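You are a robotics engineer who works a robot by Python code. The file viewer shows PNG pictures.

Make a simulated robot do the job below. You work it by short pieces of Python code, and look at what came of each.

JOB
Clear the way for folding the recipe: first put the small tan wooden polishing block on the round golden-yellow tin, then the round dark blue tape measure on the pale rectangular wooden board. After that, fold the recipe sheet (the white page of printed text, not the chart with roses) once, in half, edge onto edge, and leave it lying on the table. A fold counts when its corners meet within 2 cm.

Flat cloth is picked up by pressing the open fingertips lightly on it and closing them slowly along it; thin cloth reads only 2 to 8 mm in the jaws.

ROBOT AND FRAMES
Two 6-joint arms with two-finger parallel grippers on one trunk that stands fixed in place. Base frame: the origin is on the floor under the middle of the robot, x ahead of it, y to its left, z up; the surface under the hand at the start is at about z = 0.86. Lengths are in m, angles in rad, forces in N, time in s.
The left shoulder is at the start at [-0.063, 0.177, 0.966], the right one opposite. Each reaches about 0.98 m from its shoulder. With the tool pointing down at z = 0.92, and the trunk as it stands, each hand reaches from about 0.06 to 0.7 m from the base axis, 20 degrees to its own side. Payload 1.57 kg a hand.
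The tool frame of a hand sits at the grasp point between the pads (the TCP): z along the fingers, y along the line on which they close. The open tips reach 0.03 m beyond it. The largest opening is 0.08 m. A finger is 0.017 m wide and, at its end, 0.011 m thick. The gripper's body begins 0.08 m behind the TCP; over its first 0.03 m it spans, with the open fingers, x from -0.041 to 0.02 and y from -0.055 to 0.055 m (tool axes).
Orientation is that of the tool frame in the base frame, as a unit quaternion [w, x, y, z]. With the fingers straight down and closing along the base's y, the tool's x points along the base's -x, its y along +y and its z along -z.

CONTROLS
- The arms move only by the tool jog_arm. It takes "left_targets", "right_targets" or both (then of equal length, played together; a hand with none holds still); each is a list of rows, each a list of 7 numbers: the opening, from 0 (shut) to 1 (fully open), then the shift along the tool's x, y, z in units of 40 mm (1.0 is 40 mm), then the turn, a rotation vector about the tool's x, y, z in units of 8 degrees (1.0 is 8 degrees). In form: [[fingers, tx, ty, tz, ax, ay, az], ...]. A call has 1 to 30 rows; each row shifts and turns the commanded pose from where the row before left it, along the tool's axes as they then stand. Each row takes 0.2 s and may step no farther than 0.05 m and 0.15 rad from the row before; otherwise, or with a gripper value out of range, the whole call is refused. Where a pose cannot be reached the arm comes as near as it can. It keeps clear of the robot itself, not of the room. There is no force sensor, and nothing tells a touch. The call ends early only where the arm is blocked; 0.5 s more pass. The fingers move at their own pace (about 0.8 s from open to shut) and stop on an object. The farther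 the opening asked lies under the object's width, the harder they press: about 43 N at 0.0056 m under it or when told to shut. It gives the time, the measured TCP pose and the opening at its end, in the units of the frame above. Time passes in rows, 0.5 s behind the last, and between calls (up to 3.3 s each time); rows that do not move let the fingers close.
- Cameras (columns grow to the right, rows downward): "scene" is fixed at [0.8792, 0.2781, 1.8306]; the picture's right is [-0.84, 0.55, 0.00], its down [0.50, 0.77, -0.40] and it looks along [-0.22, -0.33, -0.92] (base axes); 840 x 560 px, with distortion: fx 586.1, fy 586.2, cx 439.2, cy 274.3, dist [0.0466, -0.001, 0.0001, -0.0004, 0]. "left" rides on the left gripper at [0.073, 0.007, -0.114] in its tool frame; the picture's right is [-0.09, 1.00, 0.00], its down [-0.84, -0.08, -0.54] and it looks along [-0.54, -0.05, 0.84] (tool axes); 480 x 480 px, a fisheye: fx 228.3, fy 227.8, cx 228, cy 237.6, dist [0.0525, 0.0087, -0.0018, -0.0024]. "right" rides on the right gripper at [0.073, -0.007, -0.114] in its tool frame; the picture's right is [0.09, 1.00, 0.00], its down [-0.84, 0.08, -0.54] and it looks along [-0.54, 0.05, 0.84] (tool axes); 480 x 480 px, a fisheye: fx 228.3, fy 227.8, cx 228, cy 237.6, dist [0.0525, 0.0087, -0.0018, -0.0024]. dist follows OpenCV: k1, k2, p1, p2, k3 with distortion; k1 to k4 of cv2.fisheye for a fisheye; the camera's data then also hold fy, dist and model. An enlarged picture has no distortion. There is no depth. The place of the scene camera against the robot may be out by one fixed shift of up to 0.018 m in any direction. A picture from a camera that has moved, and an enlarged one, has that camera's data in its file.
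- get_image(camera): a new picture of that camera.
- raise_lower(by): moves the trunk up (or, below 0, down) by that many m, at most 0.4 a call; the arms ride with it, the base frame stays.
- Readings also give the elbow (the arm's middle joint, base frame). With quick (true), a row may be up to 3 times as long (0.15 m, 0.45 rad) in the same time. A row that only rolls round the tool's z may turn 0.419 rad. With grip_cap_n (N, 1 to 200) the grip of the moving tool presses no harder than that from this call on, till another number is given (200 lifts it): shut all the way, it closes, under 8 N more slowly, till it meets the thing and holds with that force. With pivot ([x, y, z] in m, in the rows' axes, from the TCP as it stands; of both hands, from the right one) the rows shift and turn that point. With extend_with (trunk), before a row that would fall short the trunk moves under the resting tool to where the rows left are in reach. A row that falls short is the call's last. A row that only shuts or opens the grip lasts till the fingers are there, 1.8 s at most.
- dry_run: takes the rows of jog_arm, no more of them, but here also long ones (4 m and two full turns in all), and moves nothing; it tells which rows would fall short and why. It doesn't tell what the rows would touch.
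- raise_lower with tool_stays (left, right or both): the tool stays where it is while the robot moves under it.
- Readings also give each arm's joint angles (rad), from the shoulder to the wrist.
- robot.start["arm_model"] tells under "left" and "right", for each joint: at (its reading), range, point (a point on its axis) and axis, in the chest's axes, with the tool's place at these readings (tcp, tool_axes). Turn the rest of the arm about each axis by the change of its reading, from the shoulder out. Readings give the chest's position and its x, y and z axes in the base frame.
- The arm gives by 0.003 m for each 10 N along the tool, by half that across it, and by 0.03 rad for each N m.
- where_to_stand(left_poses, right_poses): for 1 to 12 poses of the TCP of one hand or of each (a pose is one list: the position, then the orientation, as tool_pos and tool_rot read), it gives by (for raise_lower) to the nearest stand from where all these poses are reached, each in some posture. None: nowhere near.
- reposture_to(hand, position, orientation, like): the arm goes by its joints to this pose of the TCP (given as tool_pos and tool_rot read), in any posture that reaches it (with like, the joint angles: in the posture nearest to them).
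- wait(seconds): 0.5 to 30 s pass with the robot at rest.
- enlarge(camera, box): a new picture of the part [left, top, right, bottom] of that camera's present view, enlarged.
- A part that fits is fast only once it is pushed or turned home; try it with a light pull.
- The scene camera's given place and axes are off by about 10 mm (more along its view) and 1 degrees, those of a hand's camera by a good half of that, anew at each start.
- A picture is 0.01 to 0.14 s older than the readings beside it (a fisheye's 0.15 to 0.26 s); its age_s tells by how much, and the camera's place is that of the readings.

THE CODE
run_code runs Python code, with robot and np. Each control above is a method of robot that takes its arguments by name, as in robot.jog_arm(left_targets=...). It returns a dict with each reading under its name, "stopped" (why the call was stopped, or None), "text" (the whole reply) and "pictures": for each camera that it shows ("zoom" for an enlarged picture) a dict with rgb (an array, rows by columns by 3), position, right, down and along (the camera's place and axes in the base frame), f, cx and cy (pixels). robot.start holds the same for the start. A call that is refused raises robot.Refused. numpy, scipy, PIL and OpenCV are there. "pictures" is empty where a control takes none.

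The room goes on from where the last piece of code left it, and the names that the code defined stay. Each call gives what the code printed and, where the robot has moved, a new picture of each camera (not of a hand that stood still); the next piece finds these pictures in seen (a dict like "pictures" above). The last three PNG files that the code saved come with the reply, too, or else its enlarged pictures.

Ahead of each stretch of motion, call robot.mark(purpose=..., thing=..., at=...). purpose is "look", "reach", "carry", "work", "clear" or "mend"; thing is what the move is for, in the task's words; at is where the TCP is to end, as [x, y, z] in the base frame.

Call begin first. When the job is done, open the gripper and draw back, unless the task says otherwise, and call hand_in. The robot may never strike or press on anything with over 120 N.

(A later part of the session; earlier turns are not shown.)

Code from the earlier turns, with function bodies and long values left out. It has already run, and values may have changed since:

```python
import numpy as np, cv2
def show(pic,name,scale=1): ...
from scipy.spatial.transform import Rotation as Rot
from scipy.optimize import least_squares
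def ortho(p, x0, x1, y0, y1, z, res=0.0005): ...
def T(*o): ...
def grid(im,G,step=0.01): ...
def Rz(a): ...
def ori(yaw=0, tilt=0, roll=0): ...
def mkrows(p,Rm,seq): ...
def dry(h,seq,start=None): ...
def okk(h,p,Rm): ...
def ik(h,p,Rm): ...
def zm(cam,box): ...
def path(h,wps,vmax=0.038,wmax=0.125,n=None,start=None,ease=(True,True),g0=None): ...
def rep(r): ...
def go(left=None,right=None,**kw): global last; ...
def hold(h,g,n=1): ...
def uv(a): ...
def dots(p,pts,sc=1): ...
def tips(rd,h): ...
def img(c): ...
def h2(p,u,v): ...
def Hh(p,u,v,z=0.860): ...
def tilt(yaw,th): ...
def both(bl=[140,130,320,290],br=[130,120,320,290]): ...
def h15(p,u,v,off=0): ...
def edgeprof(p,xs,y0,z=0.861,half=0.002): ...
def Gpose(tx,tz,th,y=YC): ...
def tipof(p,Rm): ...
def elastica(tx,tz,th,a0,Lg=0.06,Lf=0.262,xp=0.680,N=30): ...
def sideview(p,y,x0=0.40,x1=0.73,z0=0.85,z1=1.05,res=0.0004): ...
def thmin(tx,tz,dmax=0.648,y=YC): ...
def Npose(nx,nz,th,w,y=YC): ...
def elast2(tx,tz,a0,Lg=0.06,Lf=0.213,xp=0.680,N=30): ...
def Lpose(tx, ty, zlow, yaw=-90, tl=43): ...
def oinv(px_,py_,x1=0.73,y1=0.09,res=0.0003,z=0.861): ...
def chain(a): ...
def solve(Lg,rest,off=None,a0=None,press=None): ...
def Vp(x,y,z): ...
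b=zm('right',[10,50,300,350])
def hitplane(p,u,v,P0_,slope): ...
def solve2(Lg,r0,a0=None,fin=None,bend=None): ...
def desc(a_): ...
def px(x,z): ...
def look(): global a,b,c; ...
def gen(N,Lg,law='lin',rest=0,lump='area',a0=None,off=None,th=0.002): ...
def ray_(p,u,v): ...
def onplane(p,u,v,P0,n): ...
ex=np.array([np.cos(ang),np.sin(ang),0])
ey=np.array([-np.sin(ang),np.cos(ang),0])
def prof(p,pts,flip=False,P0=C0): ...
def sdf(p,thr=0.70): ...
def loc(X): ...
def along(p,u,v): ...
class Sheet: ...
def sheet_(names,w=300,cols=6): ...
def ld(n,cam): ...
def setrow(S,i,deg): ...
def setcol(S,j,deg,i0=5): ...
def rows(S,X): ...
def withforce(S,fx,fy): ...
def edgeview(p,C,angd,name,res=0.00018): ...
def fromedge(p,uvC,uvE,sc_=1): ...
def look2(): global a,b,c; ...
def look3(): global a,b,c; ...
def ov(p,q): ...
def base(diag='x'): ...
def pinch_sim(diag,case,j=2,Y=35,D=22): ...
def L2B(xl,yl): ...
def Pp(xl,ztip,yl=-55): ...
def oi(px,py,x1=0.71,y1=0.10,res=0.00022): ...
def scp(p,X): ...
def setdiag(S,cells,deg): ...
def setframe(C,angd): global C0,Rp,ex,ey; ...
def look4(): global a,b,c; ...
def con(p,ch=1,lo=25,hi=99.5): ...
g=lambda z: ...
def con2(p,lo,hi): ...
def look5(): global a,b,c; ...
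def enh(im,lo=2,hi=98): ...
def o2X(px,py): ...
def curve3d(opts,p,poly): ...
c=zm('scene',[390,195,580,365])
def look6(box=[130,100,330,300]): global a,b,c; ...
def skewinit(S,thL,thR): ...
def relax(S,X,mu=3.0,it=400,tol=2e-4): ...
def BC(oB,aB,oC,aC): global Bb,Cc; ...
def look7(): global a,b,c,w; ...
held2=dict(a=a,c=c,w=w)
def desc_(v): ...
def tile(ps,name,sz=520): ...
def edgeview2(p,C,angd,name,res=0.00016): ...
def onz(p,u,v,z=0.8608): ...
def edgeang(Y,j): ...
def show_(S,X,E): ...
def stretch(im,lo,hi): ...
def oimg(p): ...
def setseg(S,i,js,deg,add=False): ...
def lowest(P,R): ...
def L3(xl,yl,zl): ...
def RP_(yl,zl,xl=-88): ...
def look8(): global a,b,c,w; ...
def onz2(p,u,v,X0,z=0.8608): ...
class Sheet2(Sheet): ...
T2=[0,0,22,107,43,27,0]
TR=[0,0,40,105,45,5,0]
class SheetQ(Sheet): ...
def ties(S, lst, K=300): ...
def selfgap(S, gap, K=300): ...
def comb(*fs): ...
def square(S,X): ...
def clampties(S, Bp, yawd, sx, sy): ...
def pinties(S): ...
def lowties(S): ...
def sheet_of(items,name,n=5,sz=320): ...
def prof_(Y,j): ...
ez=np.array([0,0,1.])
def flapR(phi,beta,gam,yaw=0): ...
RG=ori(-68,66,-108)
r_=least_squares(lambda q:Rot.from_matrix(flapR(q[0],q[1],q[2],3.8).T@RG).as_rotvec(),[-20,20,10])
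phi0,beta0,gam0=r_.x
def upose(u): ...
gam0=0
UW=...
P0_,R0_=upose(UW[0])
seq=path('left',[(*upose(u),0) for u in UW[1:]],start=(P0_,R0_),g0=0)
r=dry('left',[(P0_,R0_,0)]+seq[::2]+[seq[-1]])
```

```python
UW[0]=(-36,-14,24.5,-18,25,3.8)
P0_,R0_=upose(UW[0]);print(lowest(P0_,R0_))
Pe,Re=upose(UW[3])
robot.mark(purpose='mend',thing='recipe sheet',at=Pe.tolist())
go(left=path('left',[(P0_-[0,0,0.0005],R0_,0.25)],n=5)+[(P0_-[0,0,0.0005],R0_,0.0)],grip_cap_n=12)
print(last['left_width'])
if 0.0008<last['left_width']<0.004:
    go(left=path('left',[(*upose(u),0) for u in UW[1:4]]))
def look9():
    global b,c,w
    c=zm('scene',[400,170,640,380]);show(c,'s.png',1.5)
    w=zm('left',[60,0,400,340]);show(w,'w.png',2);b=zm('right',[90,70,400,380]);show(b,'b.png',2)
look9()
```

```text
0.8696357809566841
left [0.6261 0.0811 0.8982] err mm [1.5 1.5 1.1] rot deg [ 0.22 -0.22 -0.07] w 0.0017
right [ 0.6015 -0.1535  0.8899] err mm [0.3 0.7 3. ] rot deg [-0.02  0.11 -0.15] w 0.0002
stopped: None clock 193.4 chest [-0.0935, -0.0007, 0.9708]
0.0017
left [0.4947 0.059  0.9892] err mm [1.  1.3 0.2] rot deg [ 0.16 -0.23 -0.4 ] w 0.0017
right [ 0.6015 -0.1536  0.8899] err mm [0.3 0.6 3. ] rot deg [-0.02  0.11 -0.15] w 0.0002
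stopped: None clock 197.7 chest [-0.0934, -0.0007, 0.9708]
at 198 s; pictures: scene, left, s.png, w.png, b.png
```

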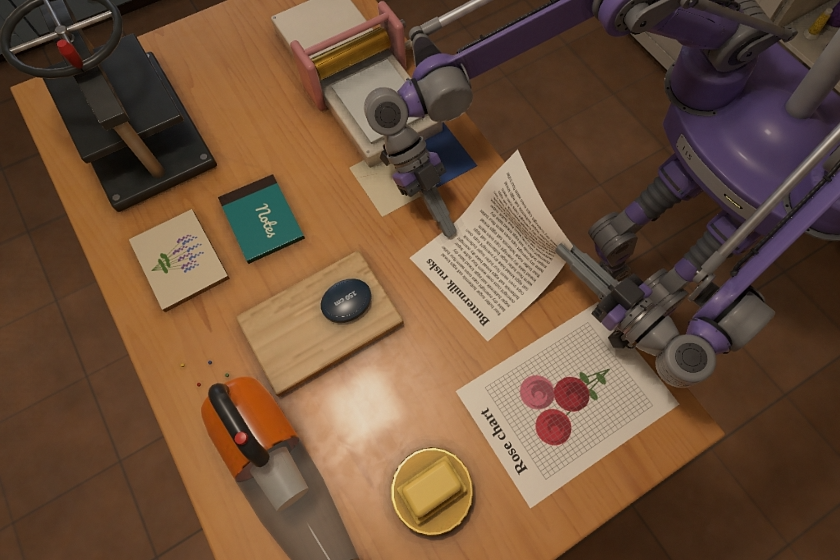

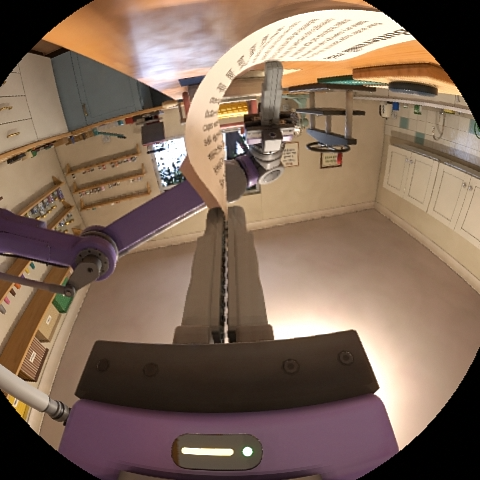

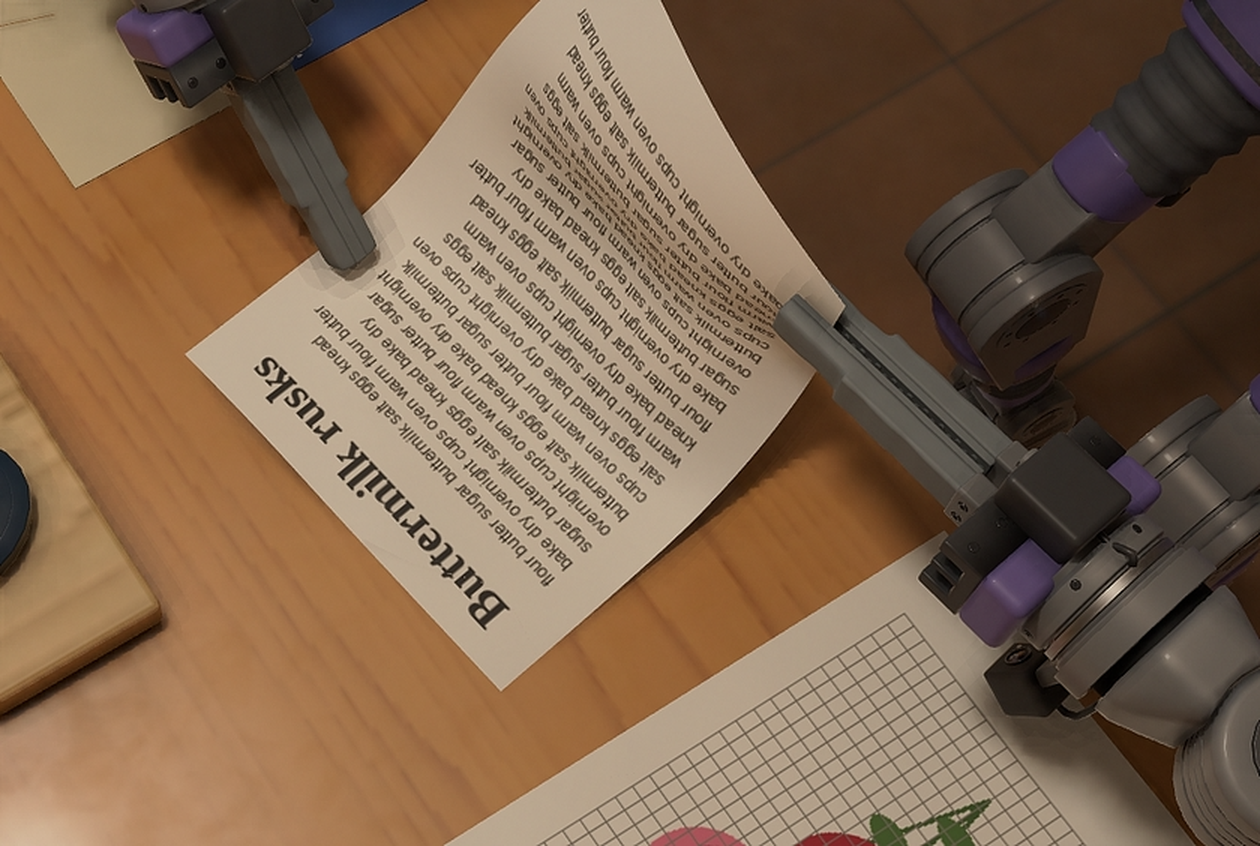

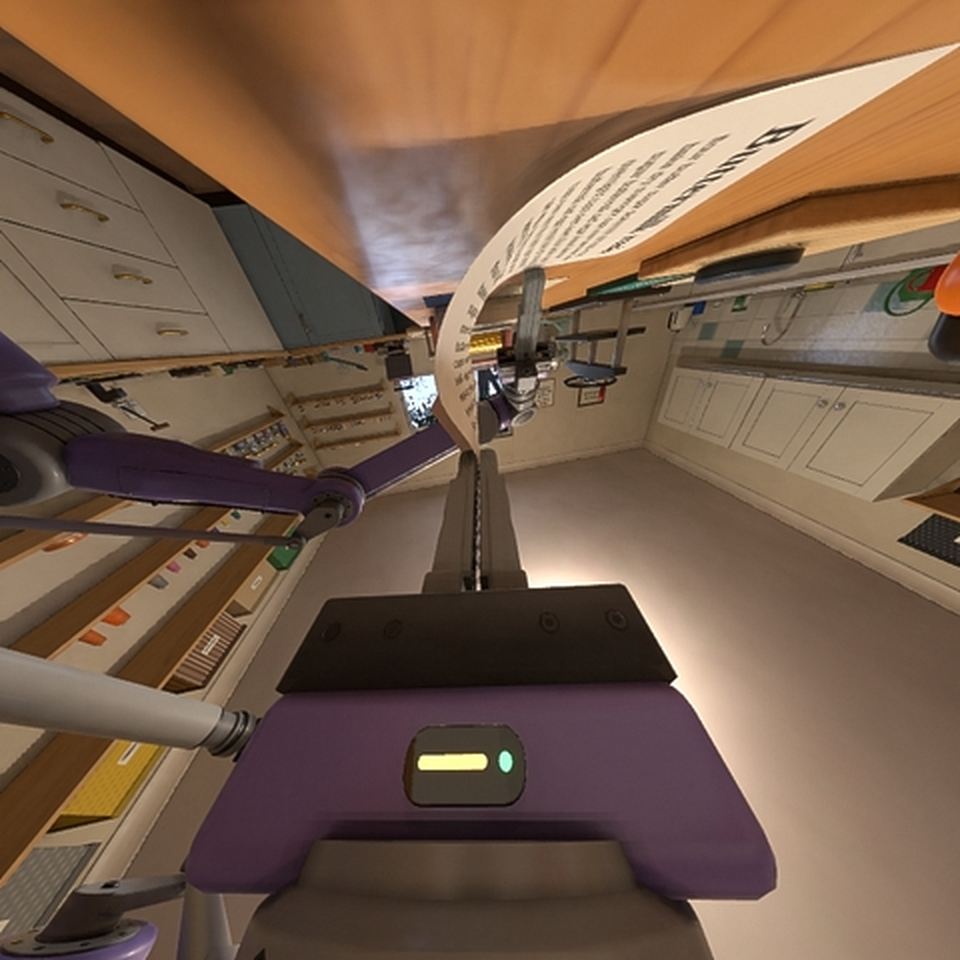

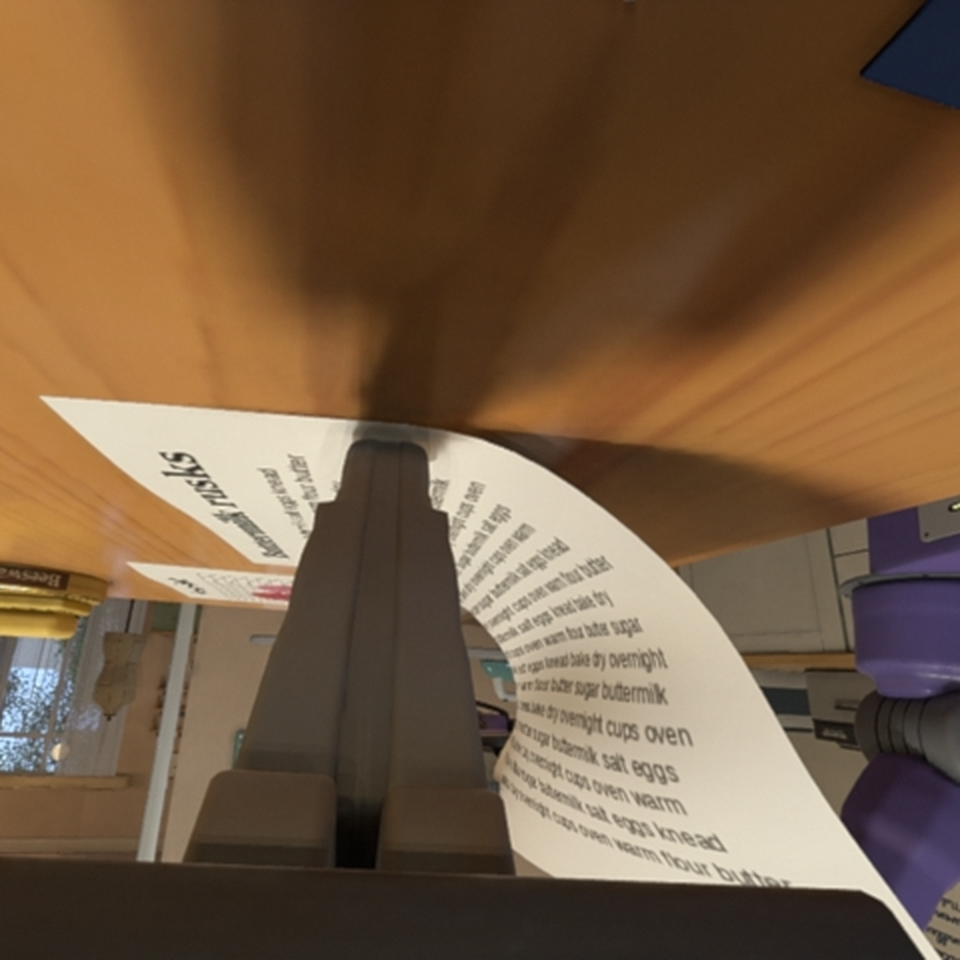

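```python
cz=zm('scene',[460,140,580,300]);show(cz,'s.png',1.8)
bz=zm('right',[220,170,380,350]);show(bz,'b.png',2.4)
wz=zm('left',[150,0,330,230]);show(wz,'w.png',2.4)
```

```text
at 198 s; pictures: s.png, b.png, w.png
```

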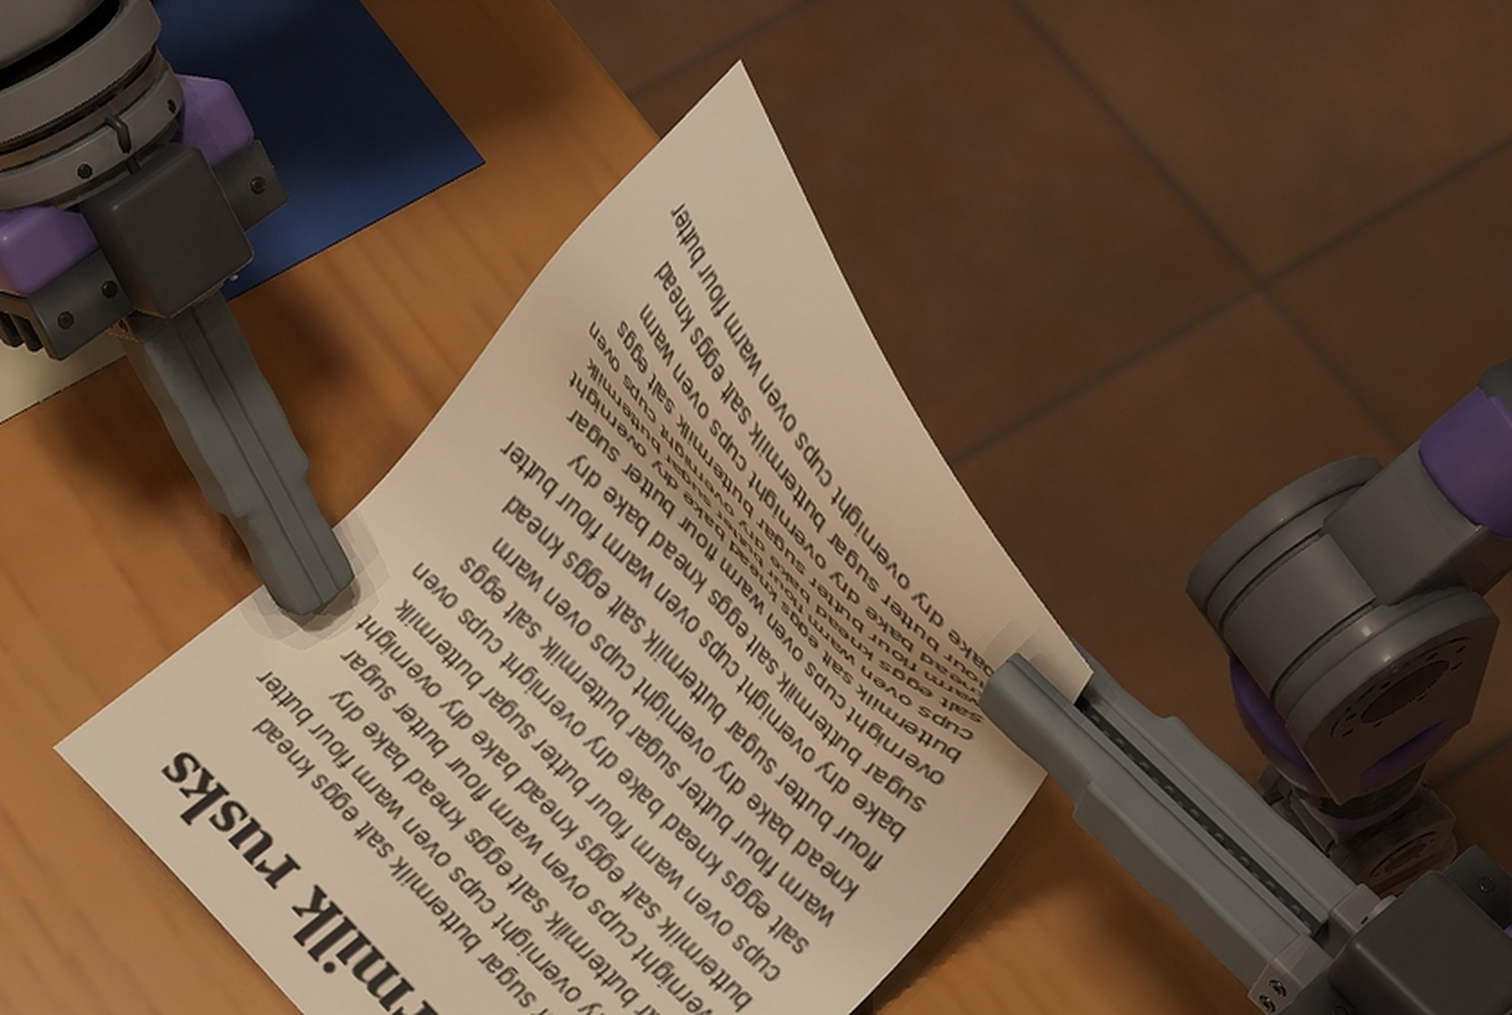

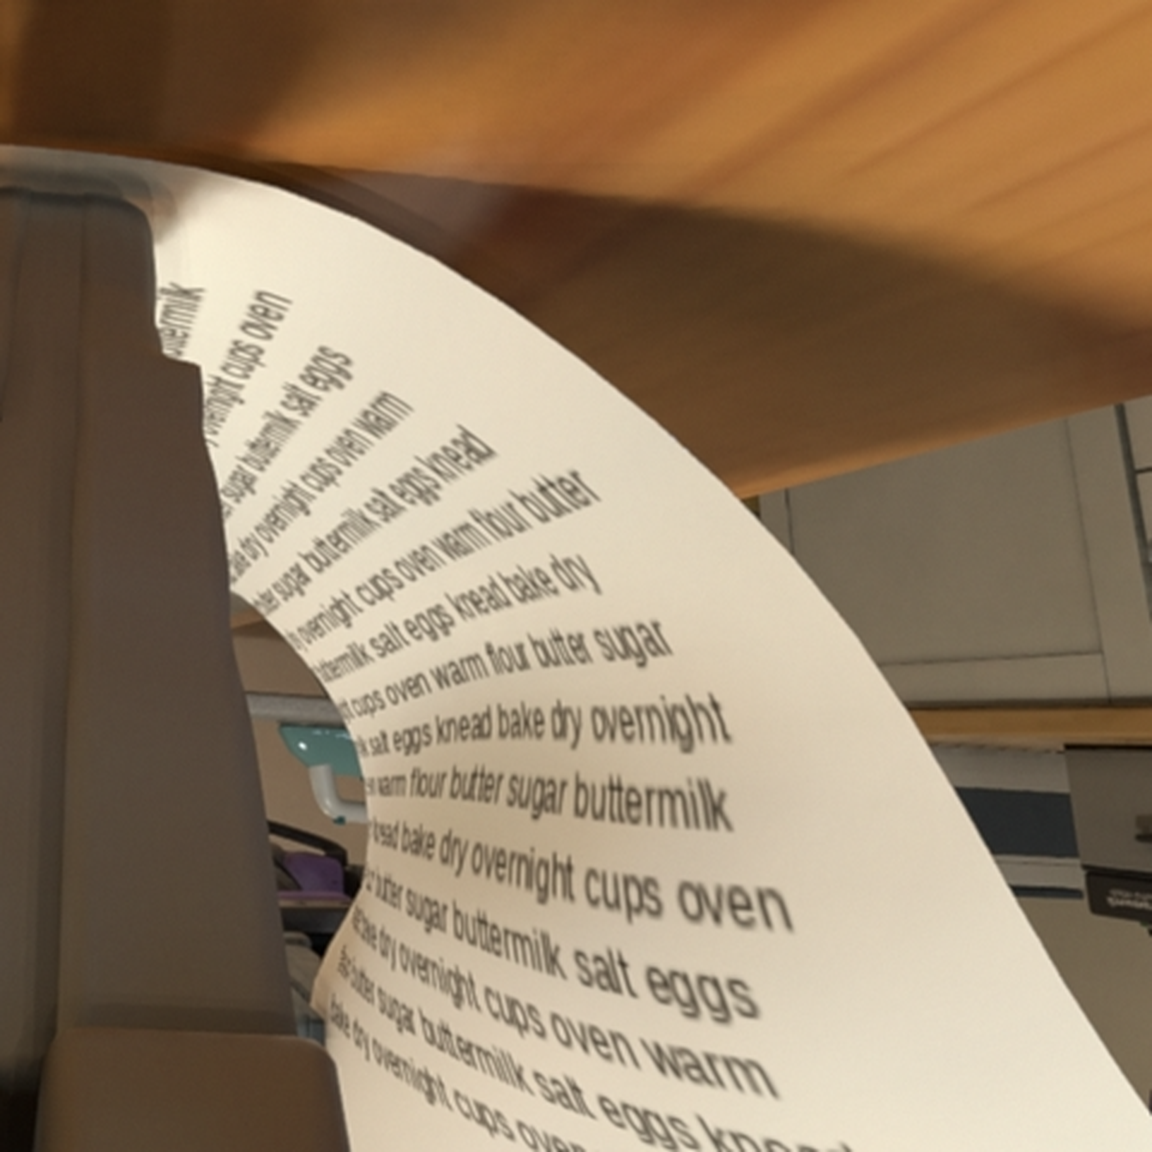

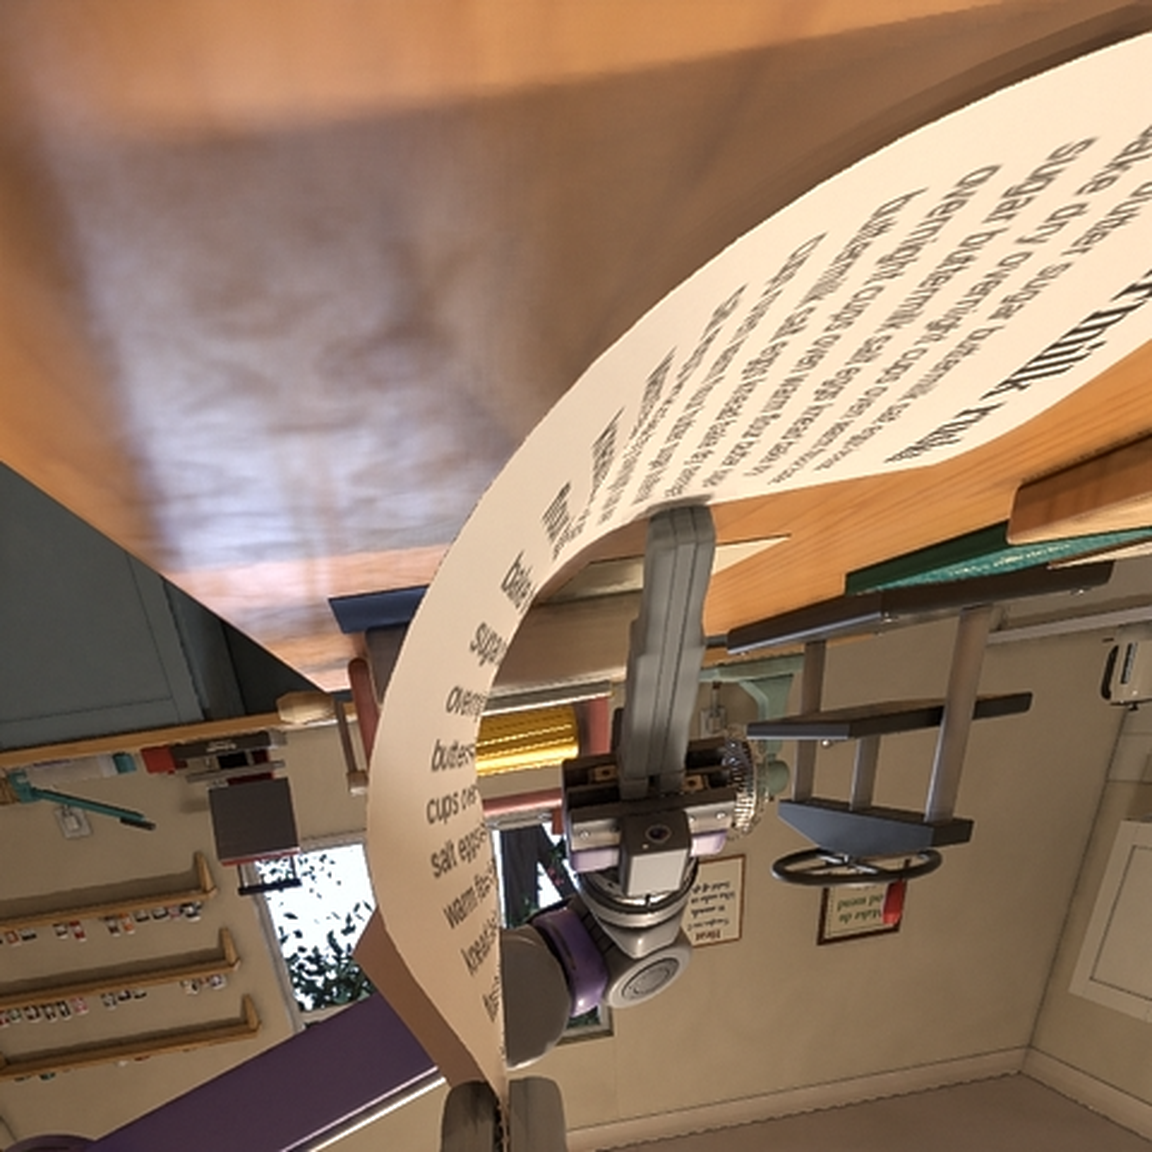

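```python
Pe,Re=upose(UW[-1])
robot.mark(purpose='mend',thing='recipe sheet',at=Pe.tolist())
go(left=path('left',[(*upose(u),0) for u in UW[4:]]))
heldO=dict(c=zm('scene',[400,150,640,380]),b=zm('right',[90,70,400,380]),w=zm('left',[120,60,380,320]))
show(grid(*ortho(heldO['c'],0.35,0.70,-0.20,0.10,0.861,0.00033)),'s.png');show(heldO['b'],'b.png',2);show(heldO['w'],'w.png',2)
```

```text
left [0.3967 0.0417 0.8996] err mm [0.5 0.6 1.3] rot deg [-0.12 -0.69  0.31] w 0.0017
right [ 0.6014 -0.1533  0.8883] err mm [0.2 0.9 1.4] rot deg [ 0.15  0.25 -0.01] w 0.0002
stopped: None clock 201.0 chest [-0.0937, -0.0006, 0.9708]
at 201 s; pictures: scene, left, s.png, b.png, w.png
```

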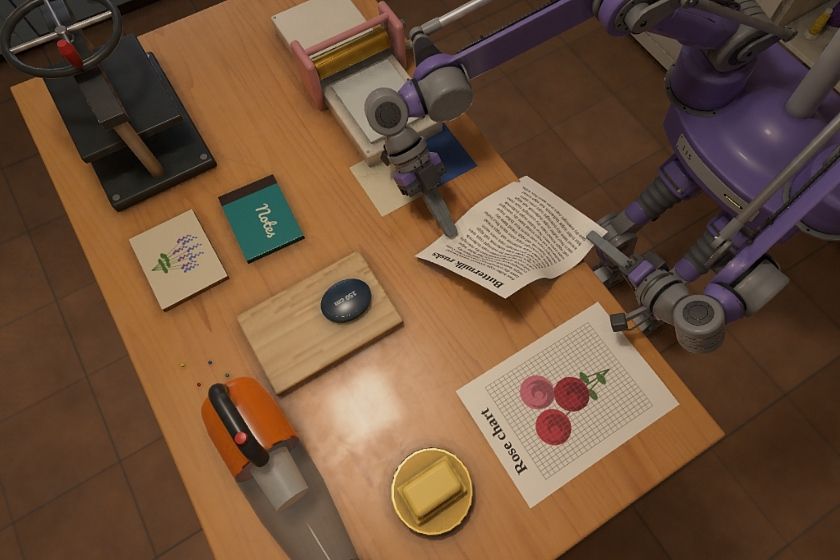

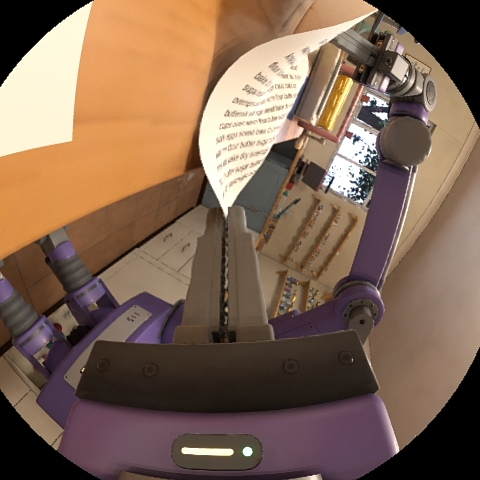

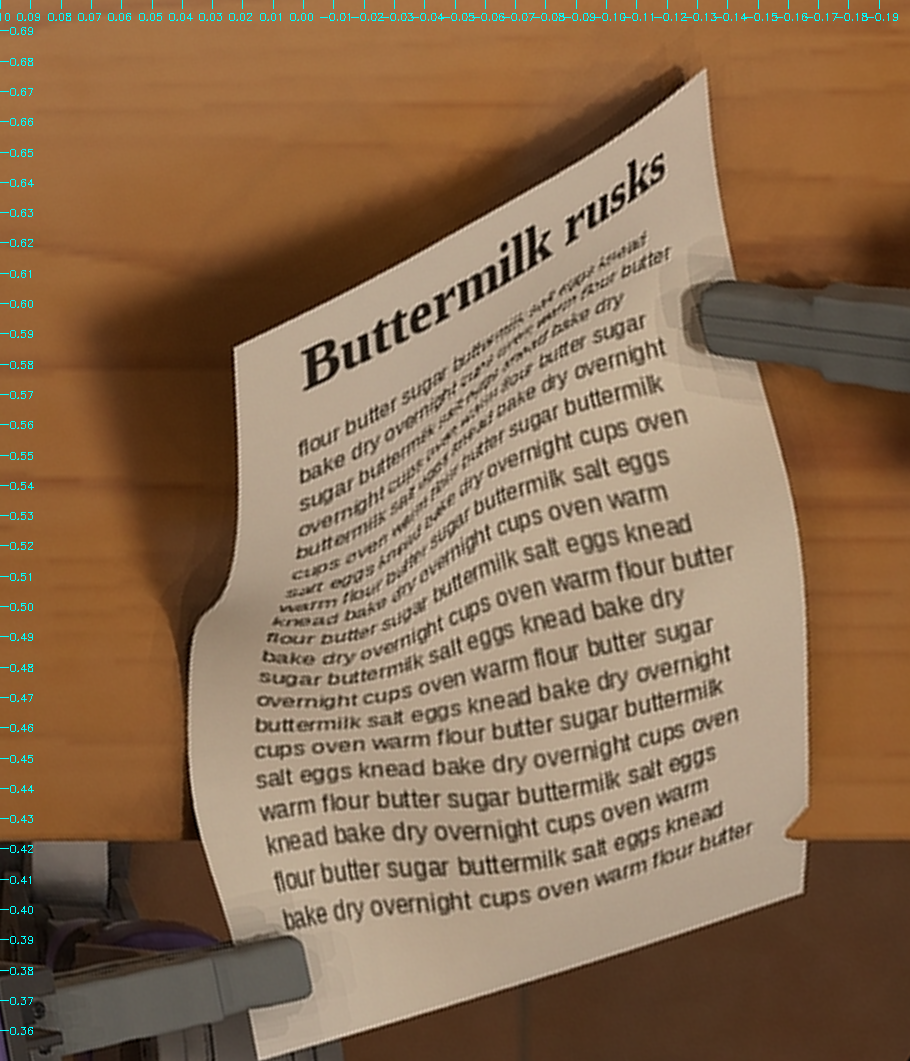

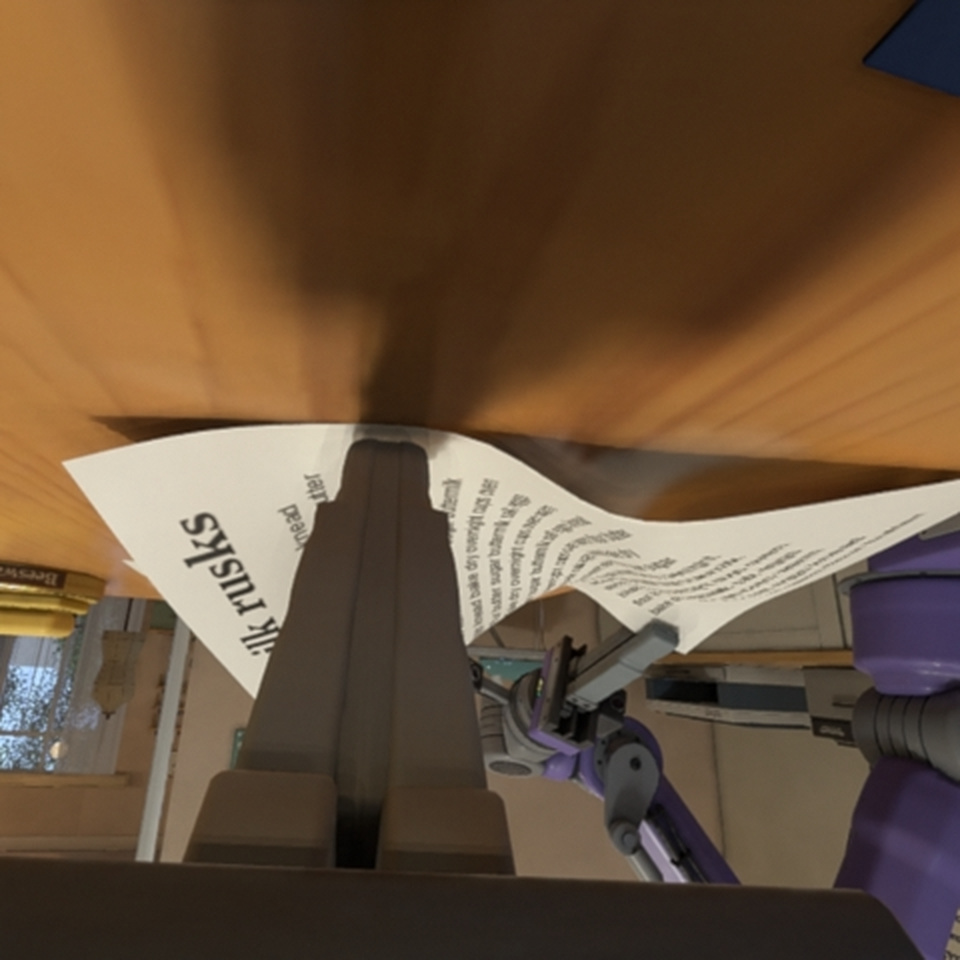

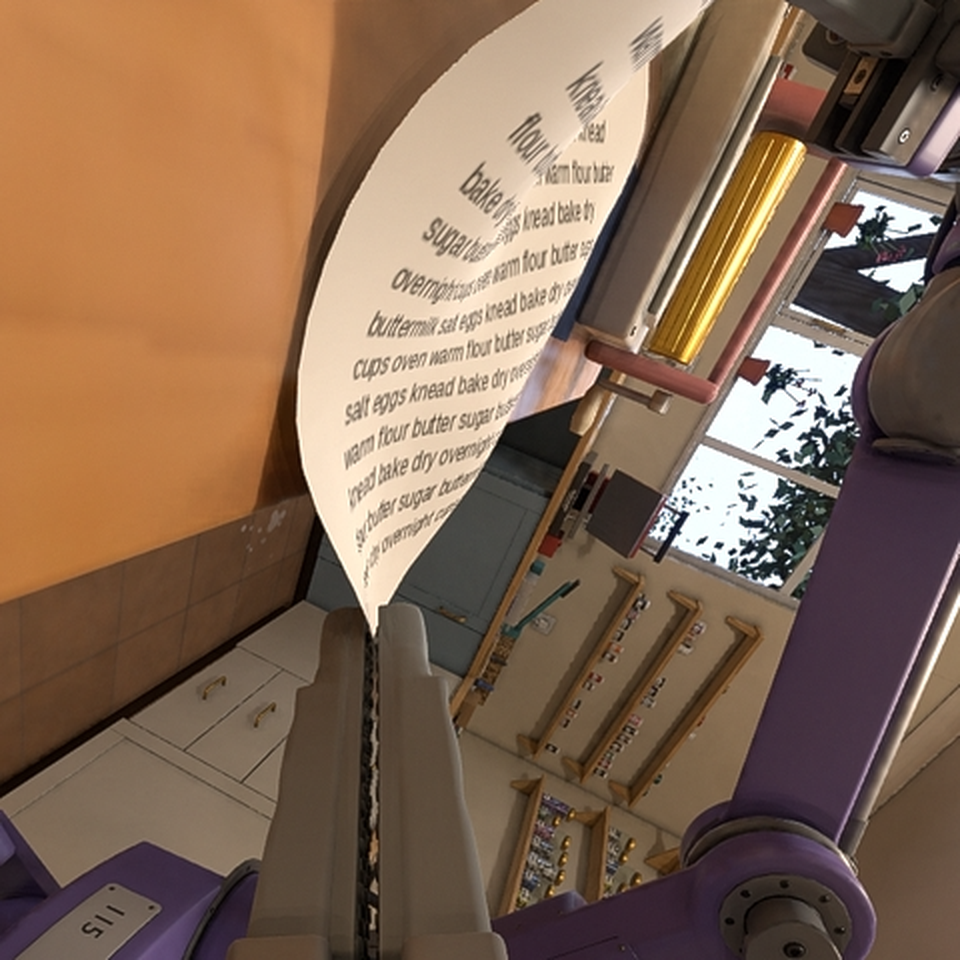

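```python
robot.mark(purpose='clear',thing='recipe sheet',at=Pe.tolist())
go(left=[(Pe,Re,0.45)])
def look10():
    global c,b,w
    c=zm('scene',[400,150,640,380]);b=zm('right',[90,70,400,380]);w=zm('left',[120,30,380,290])
    show(grid(*ortho(c,0.35,0.70,-0.20,0.10,0.861,0.00033)),'s.png');show(b,'b.png',2);show(w,'w.png',2)
look10()
```

```text
left [0.3955 0.0424 0.9004] err mm [-0.7  1.3  2.1] rot deg [ 0.16 -0.16 -0.24] w 0.036
right [ 0.6017 -0.1537  0.888 ] err mm [0.5 0.5 1.1] rot deg [0.05 0.13 0.03] w 0.0002
stopped: None clock 202.1 chest [-0.0937, -0.0006, 0.9708]
at 203 s; pictures: scene, left, s.png, b.png, w.png
```

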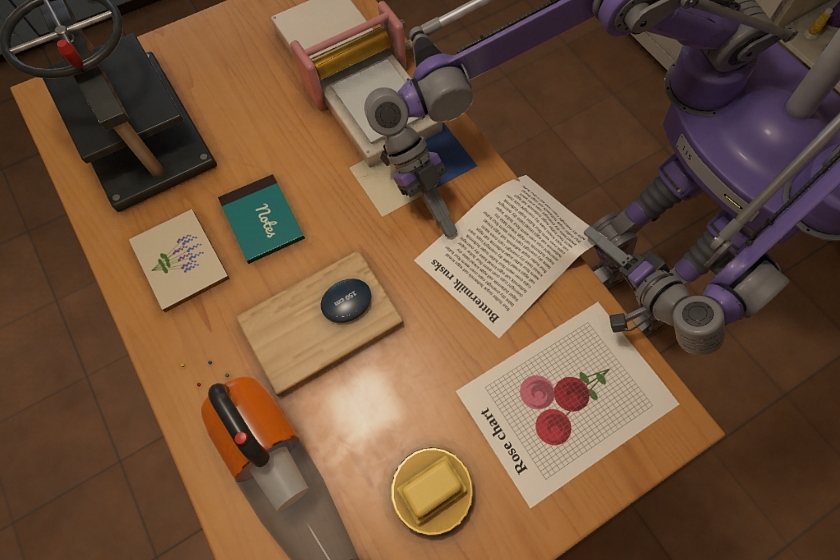

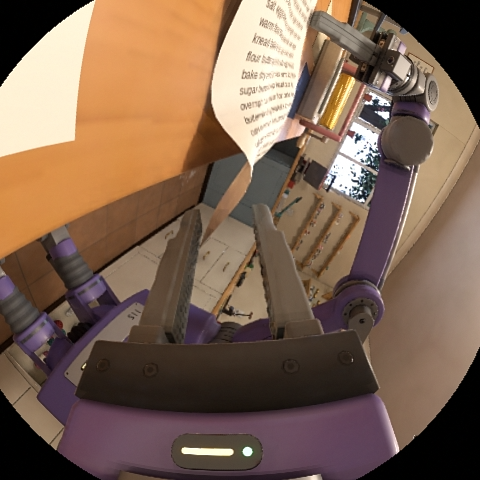

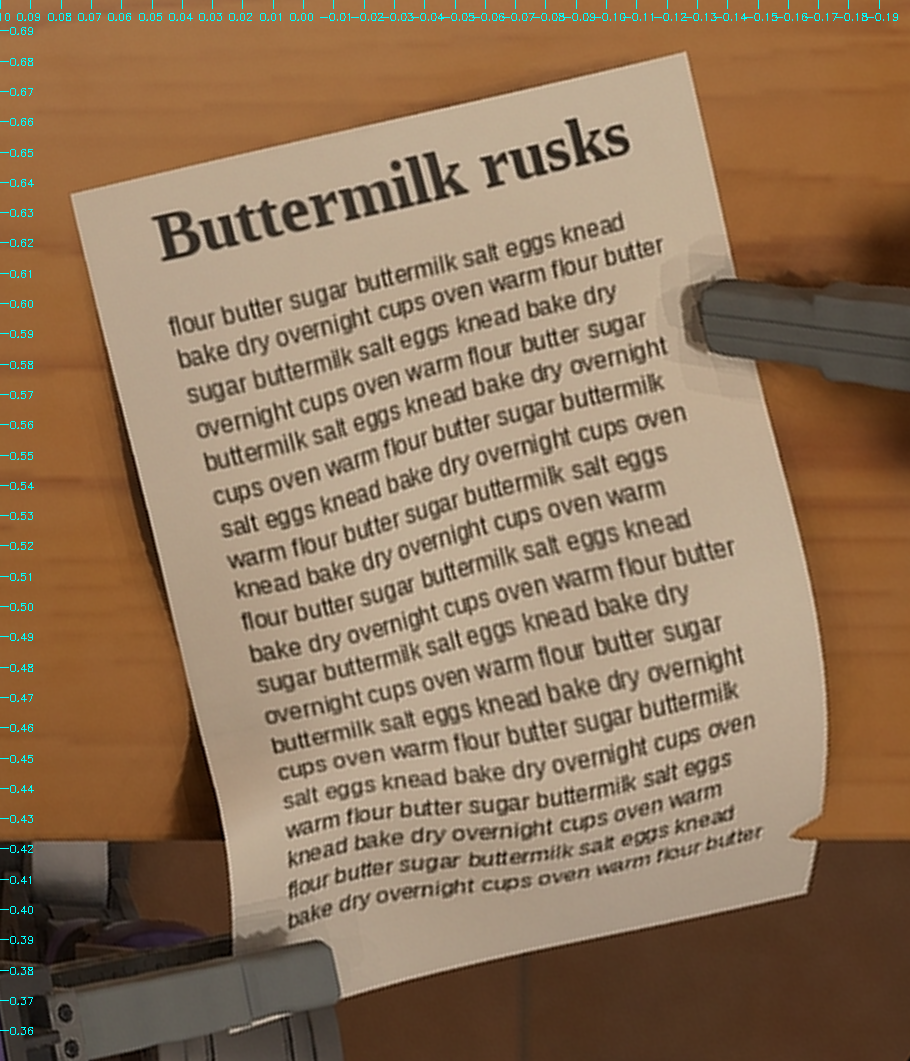

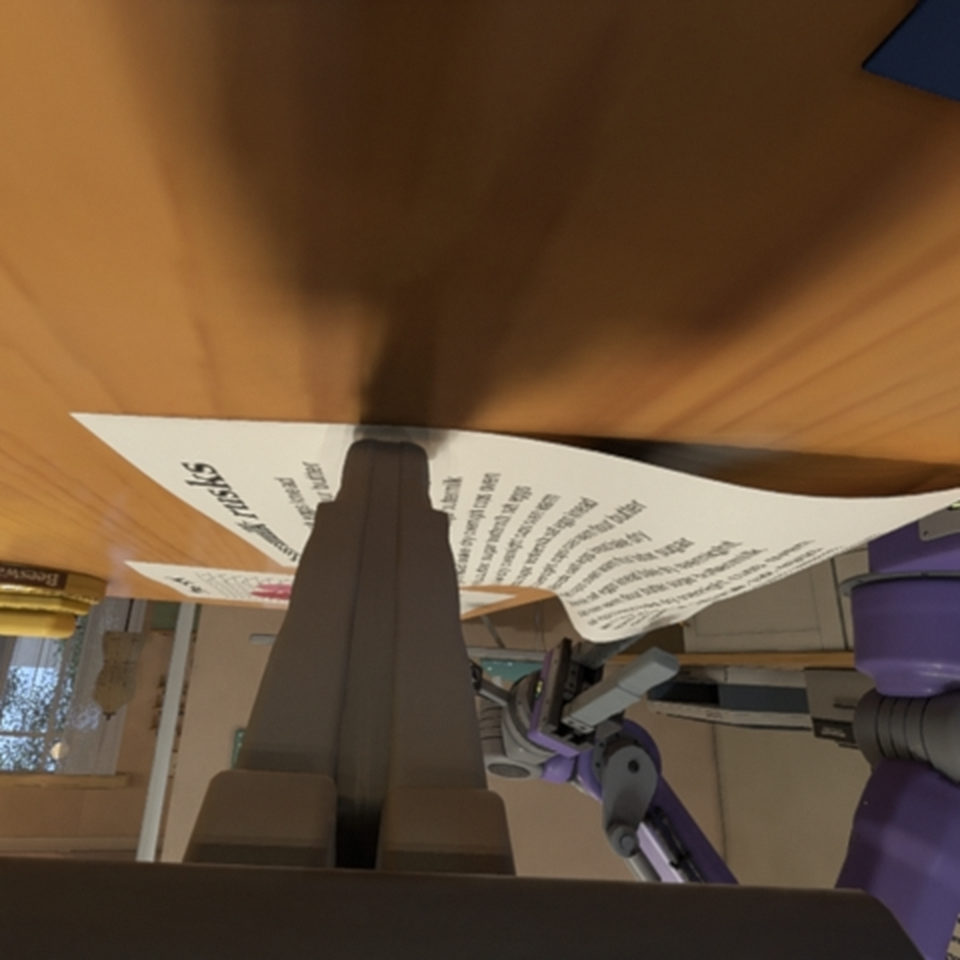

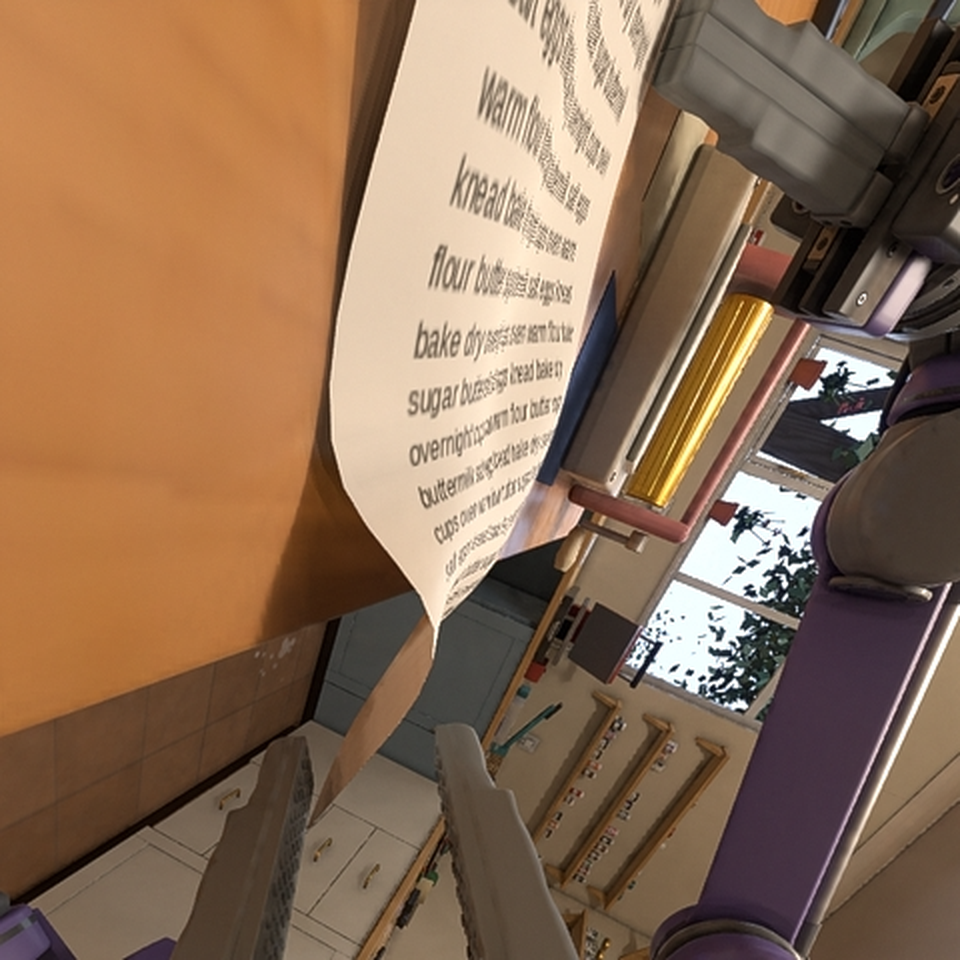

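```python
cz=zm('scene',[490,165,610,285])
show(grid(*ortho(cz,0.36,0.54,-0.19,0.06,0.861,0.00018)),'s.png')
bz=zm('right',[230,190,380,260]);show(bz,'b.png',3)
wz=zm('left',[200,40,320,200]);show(wz,'w.png',2.4)
```

```text
at 203 s; pictures: s.png, b.png, w.png
```

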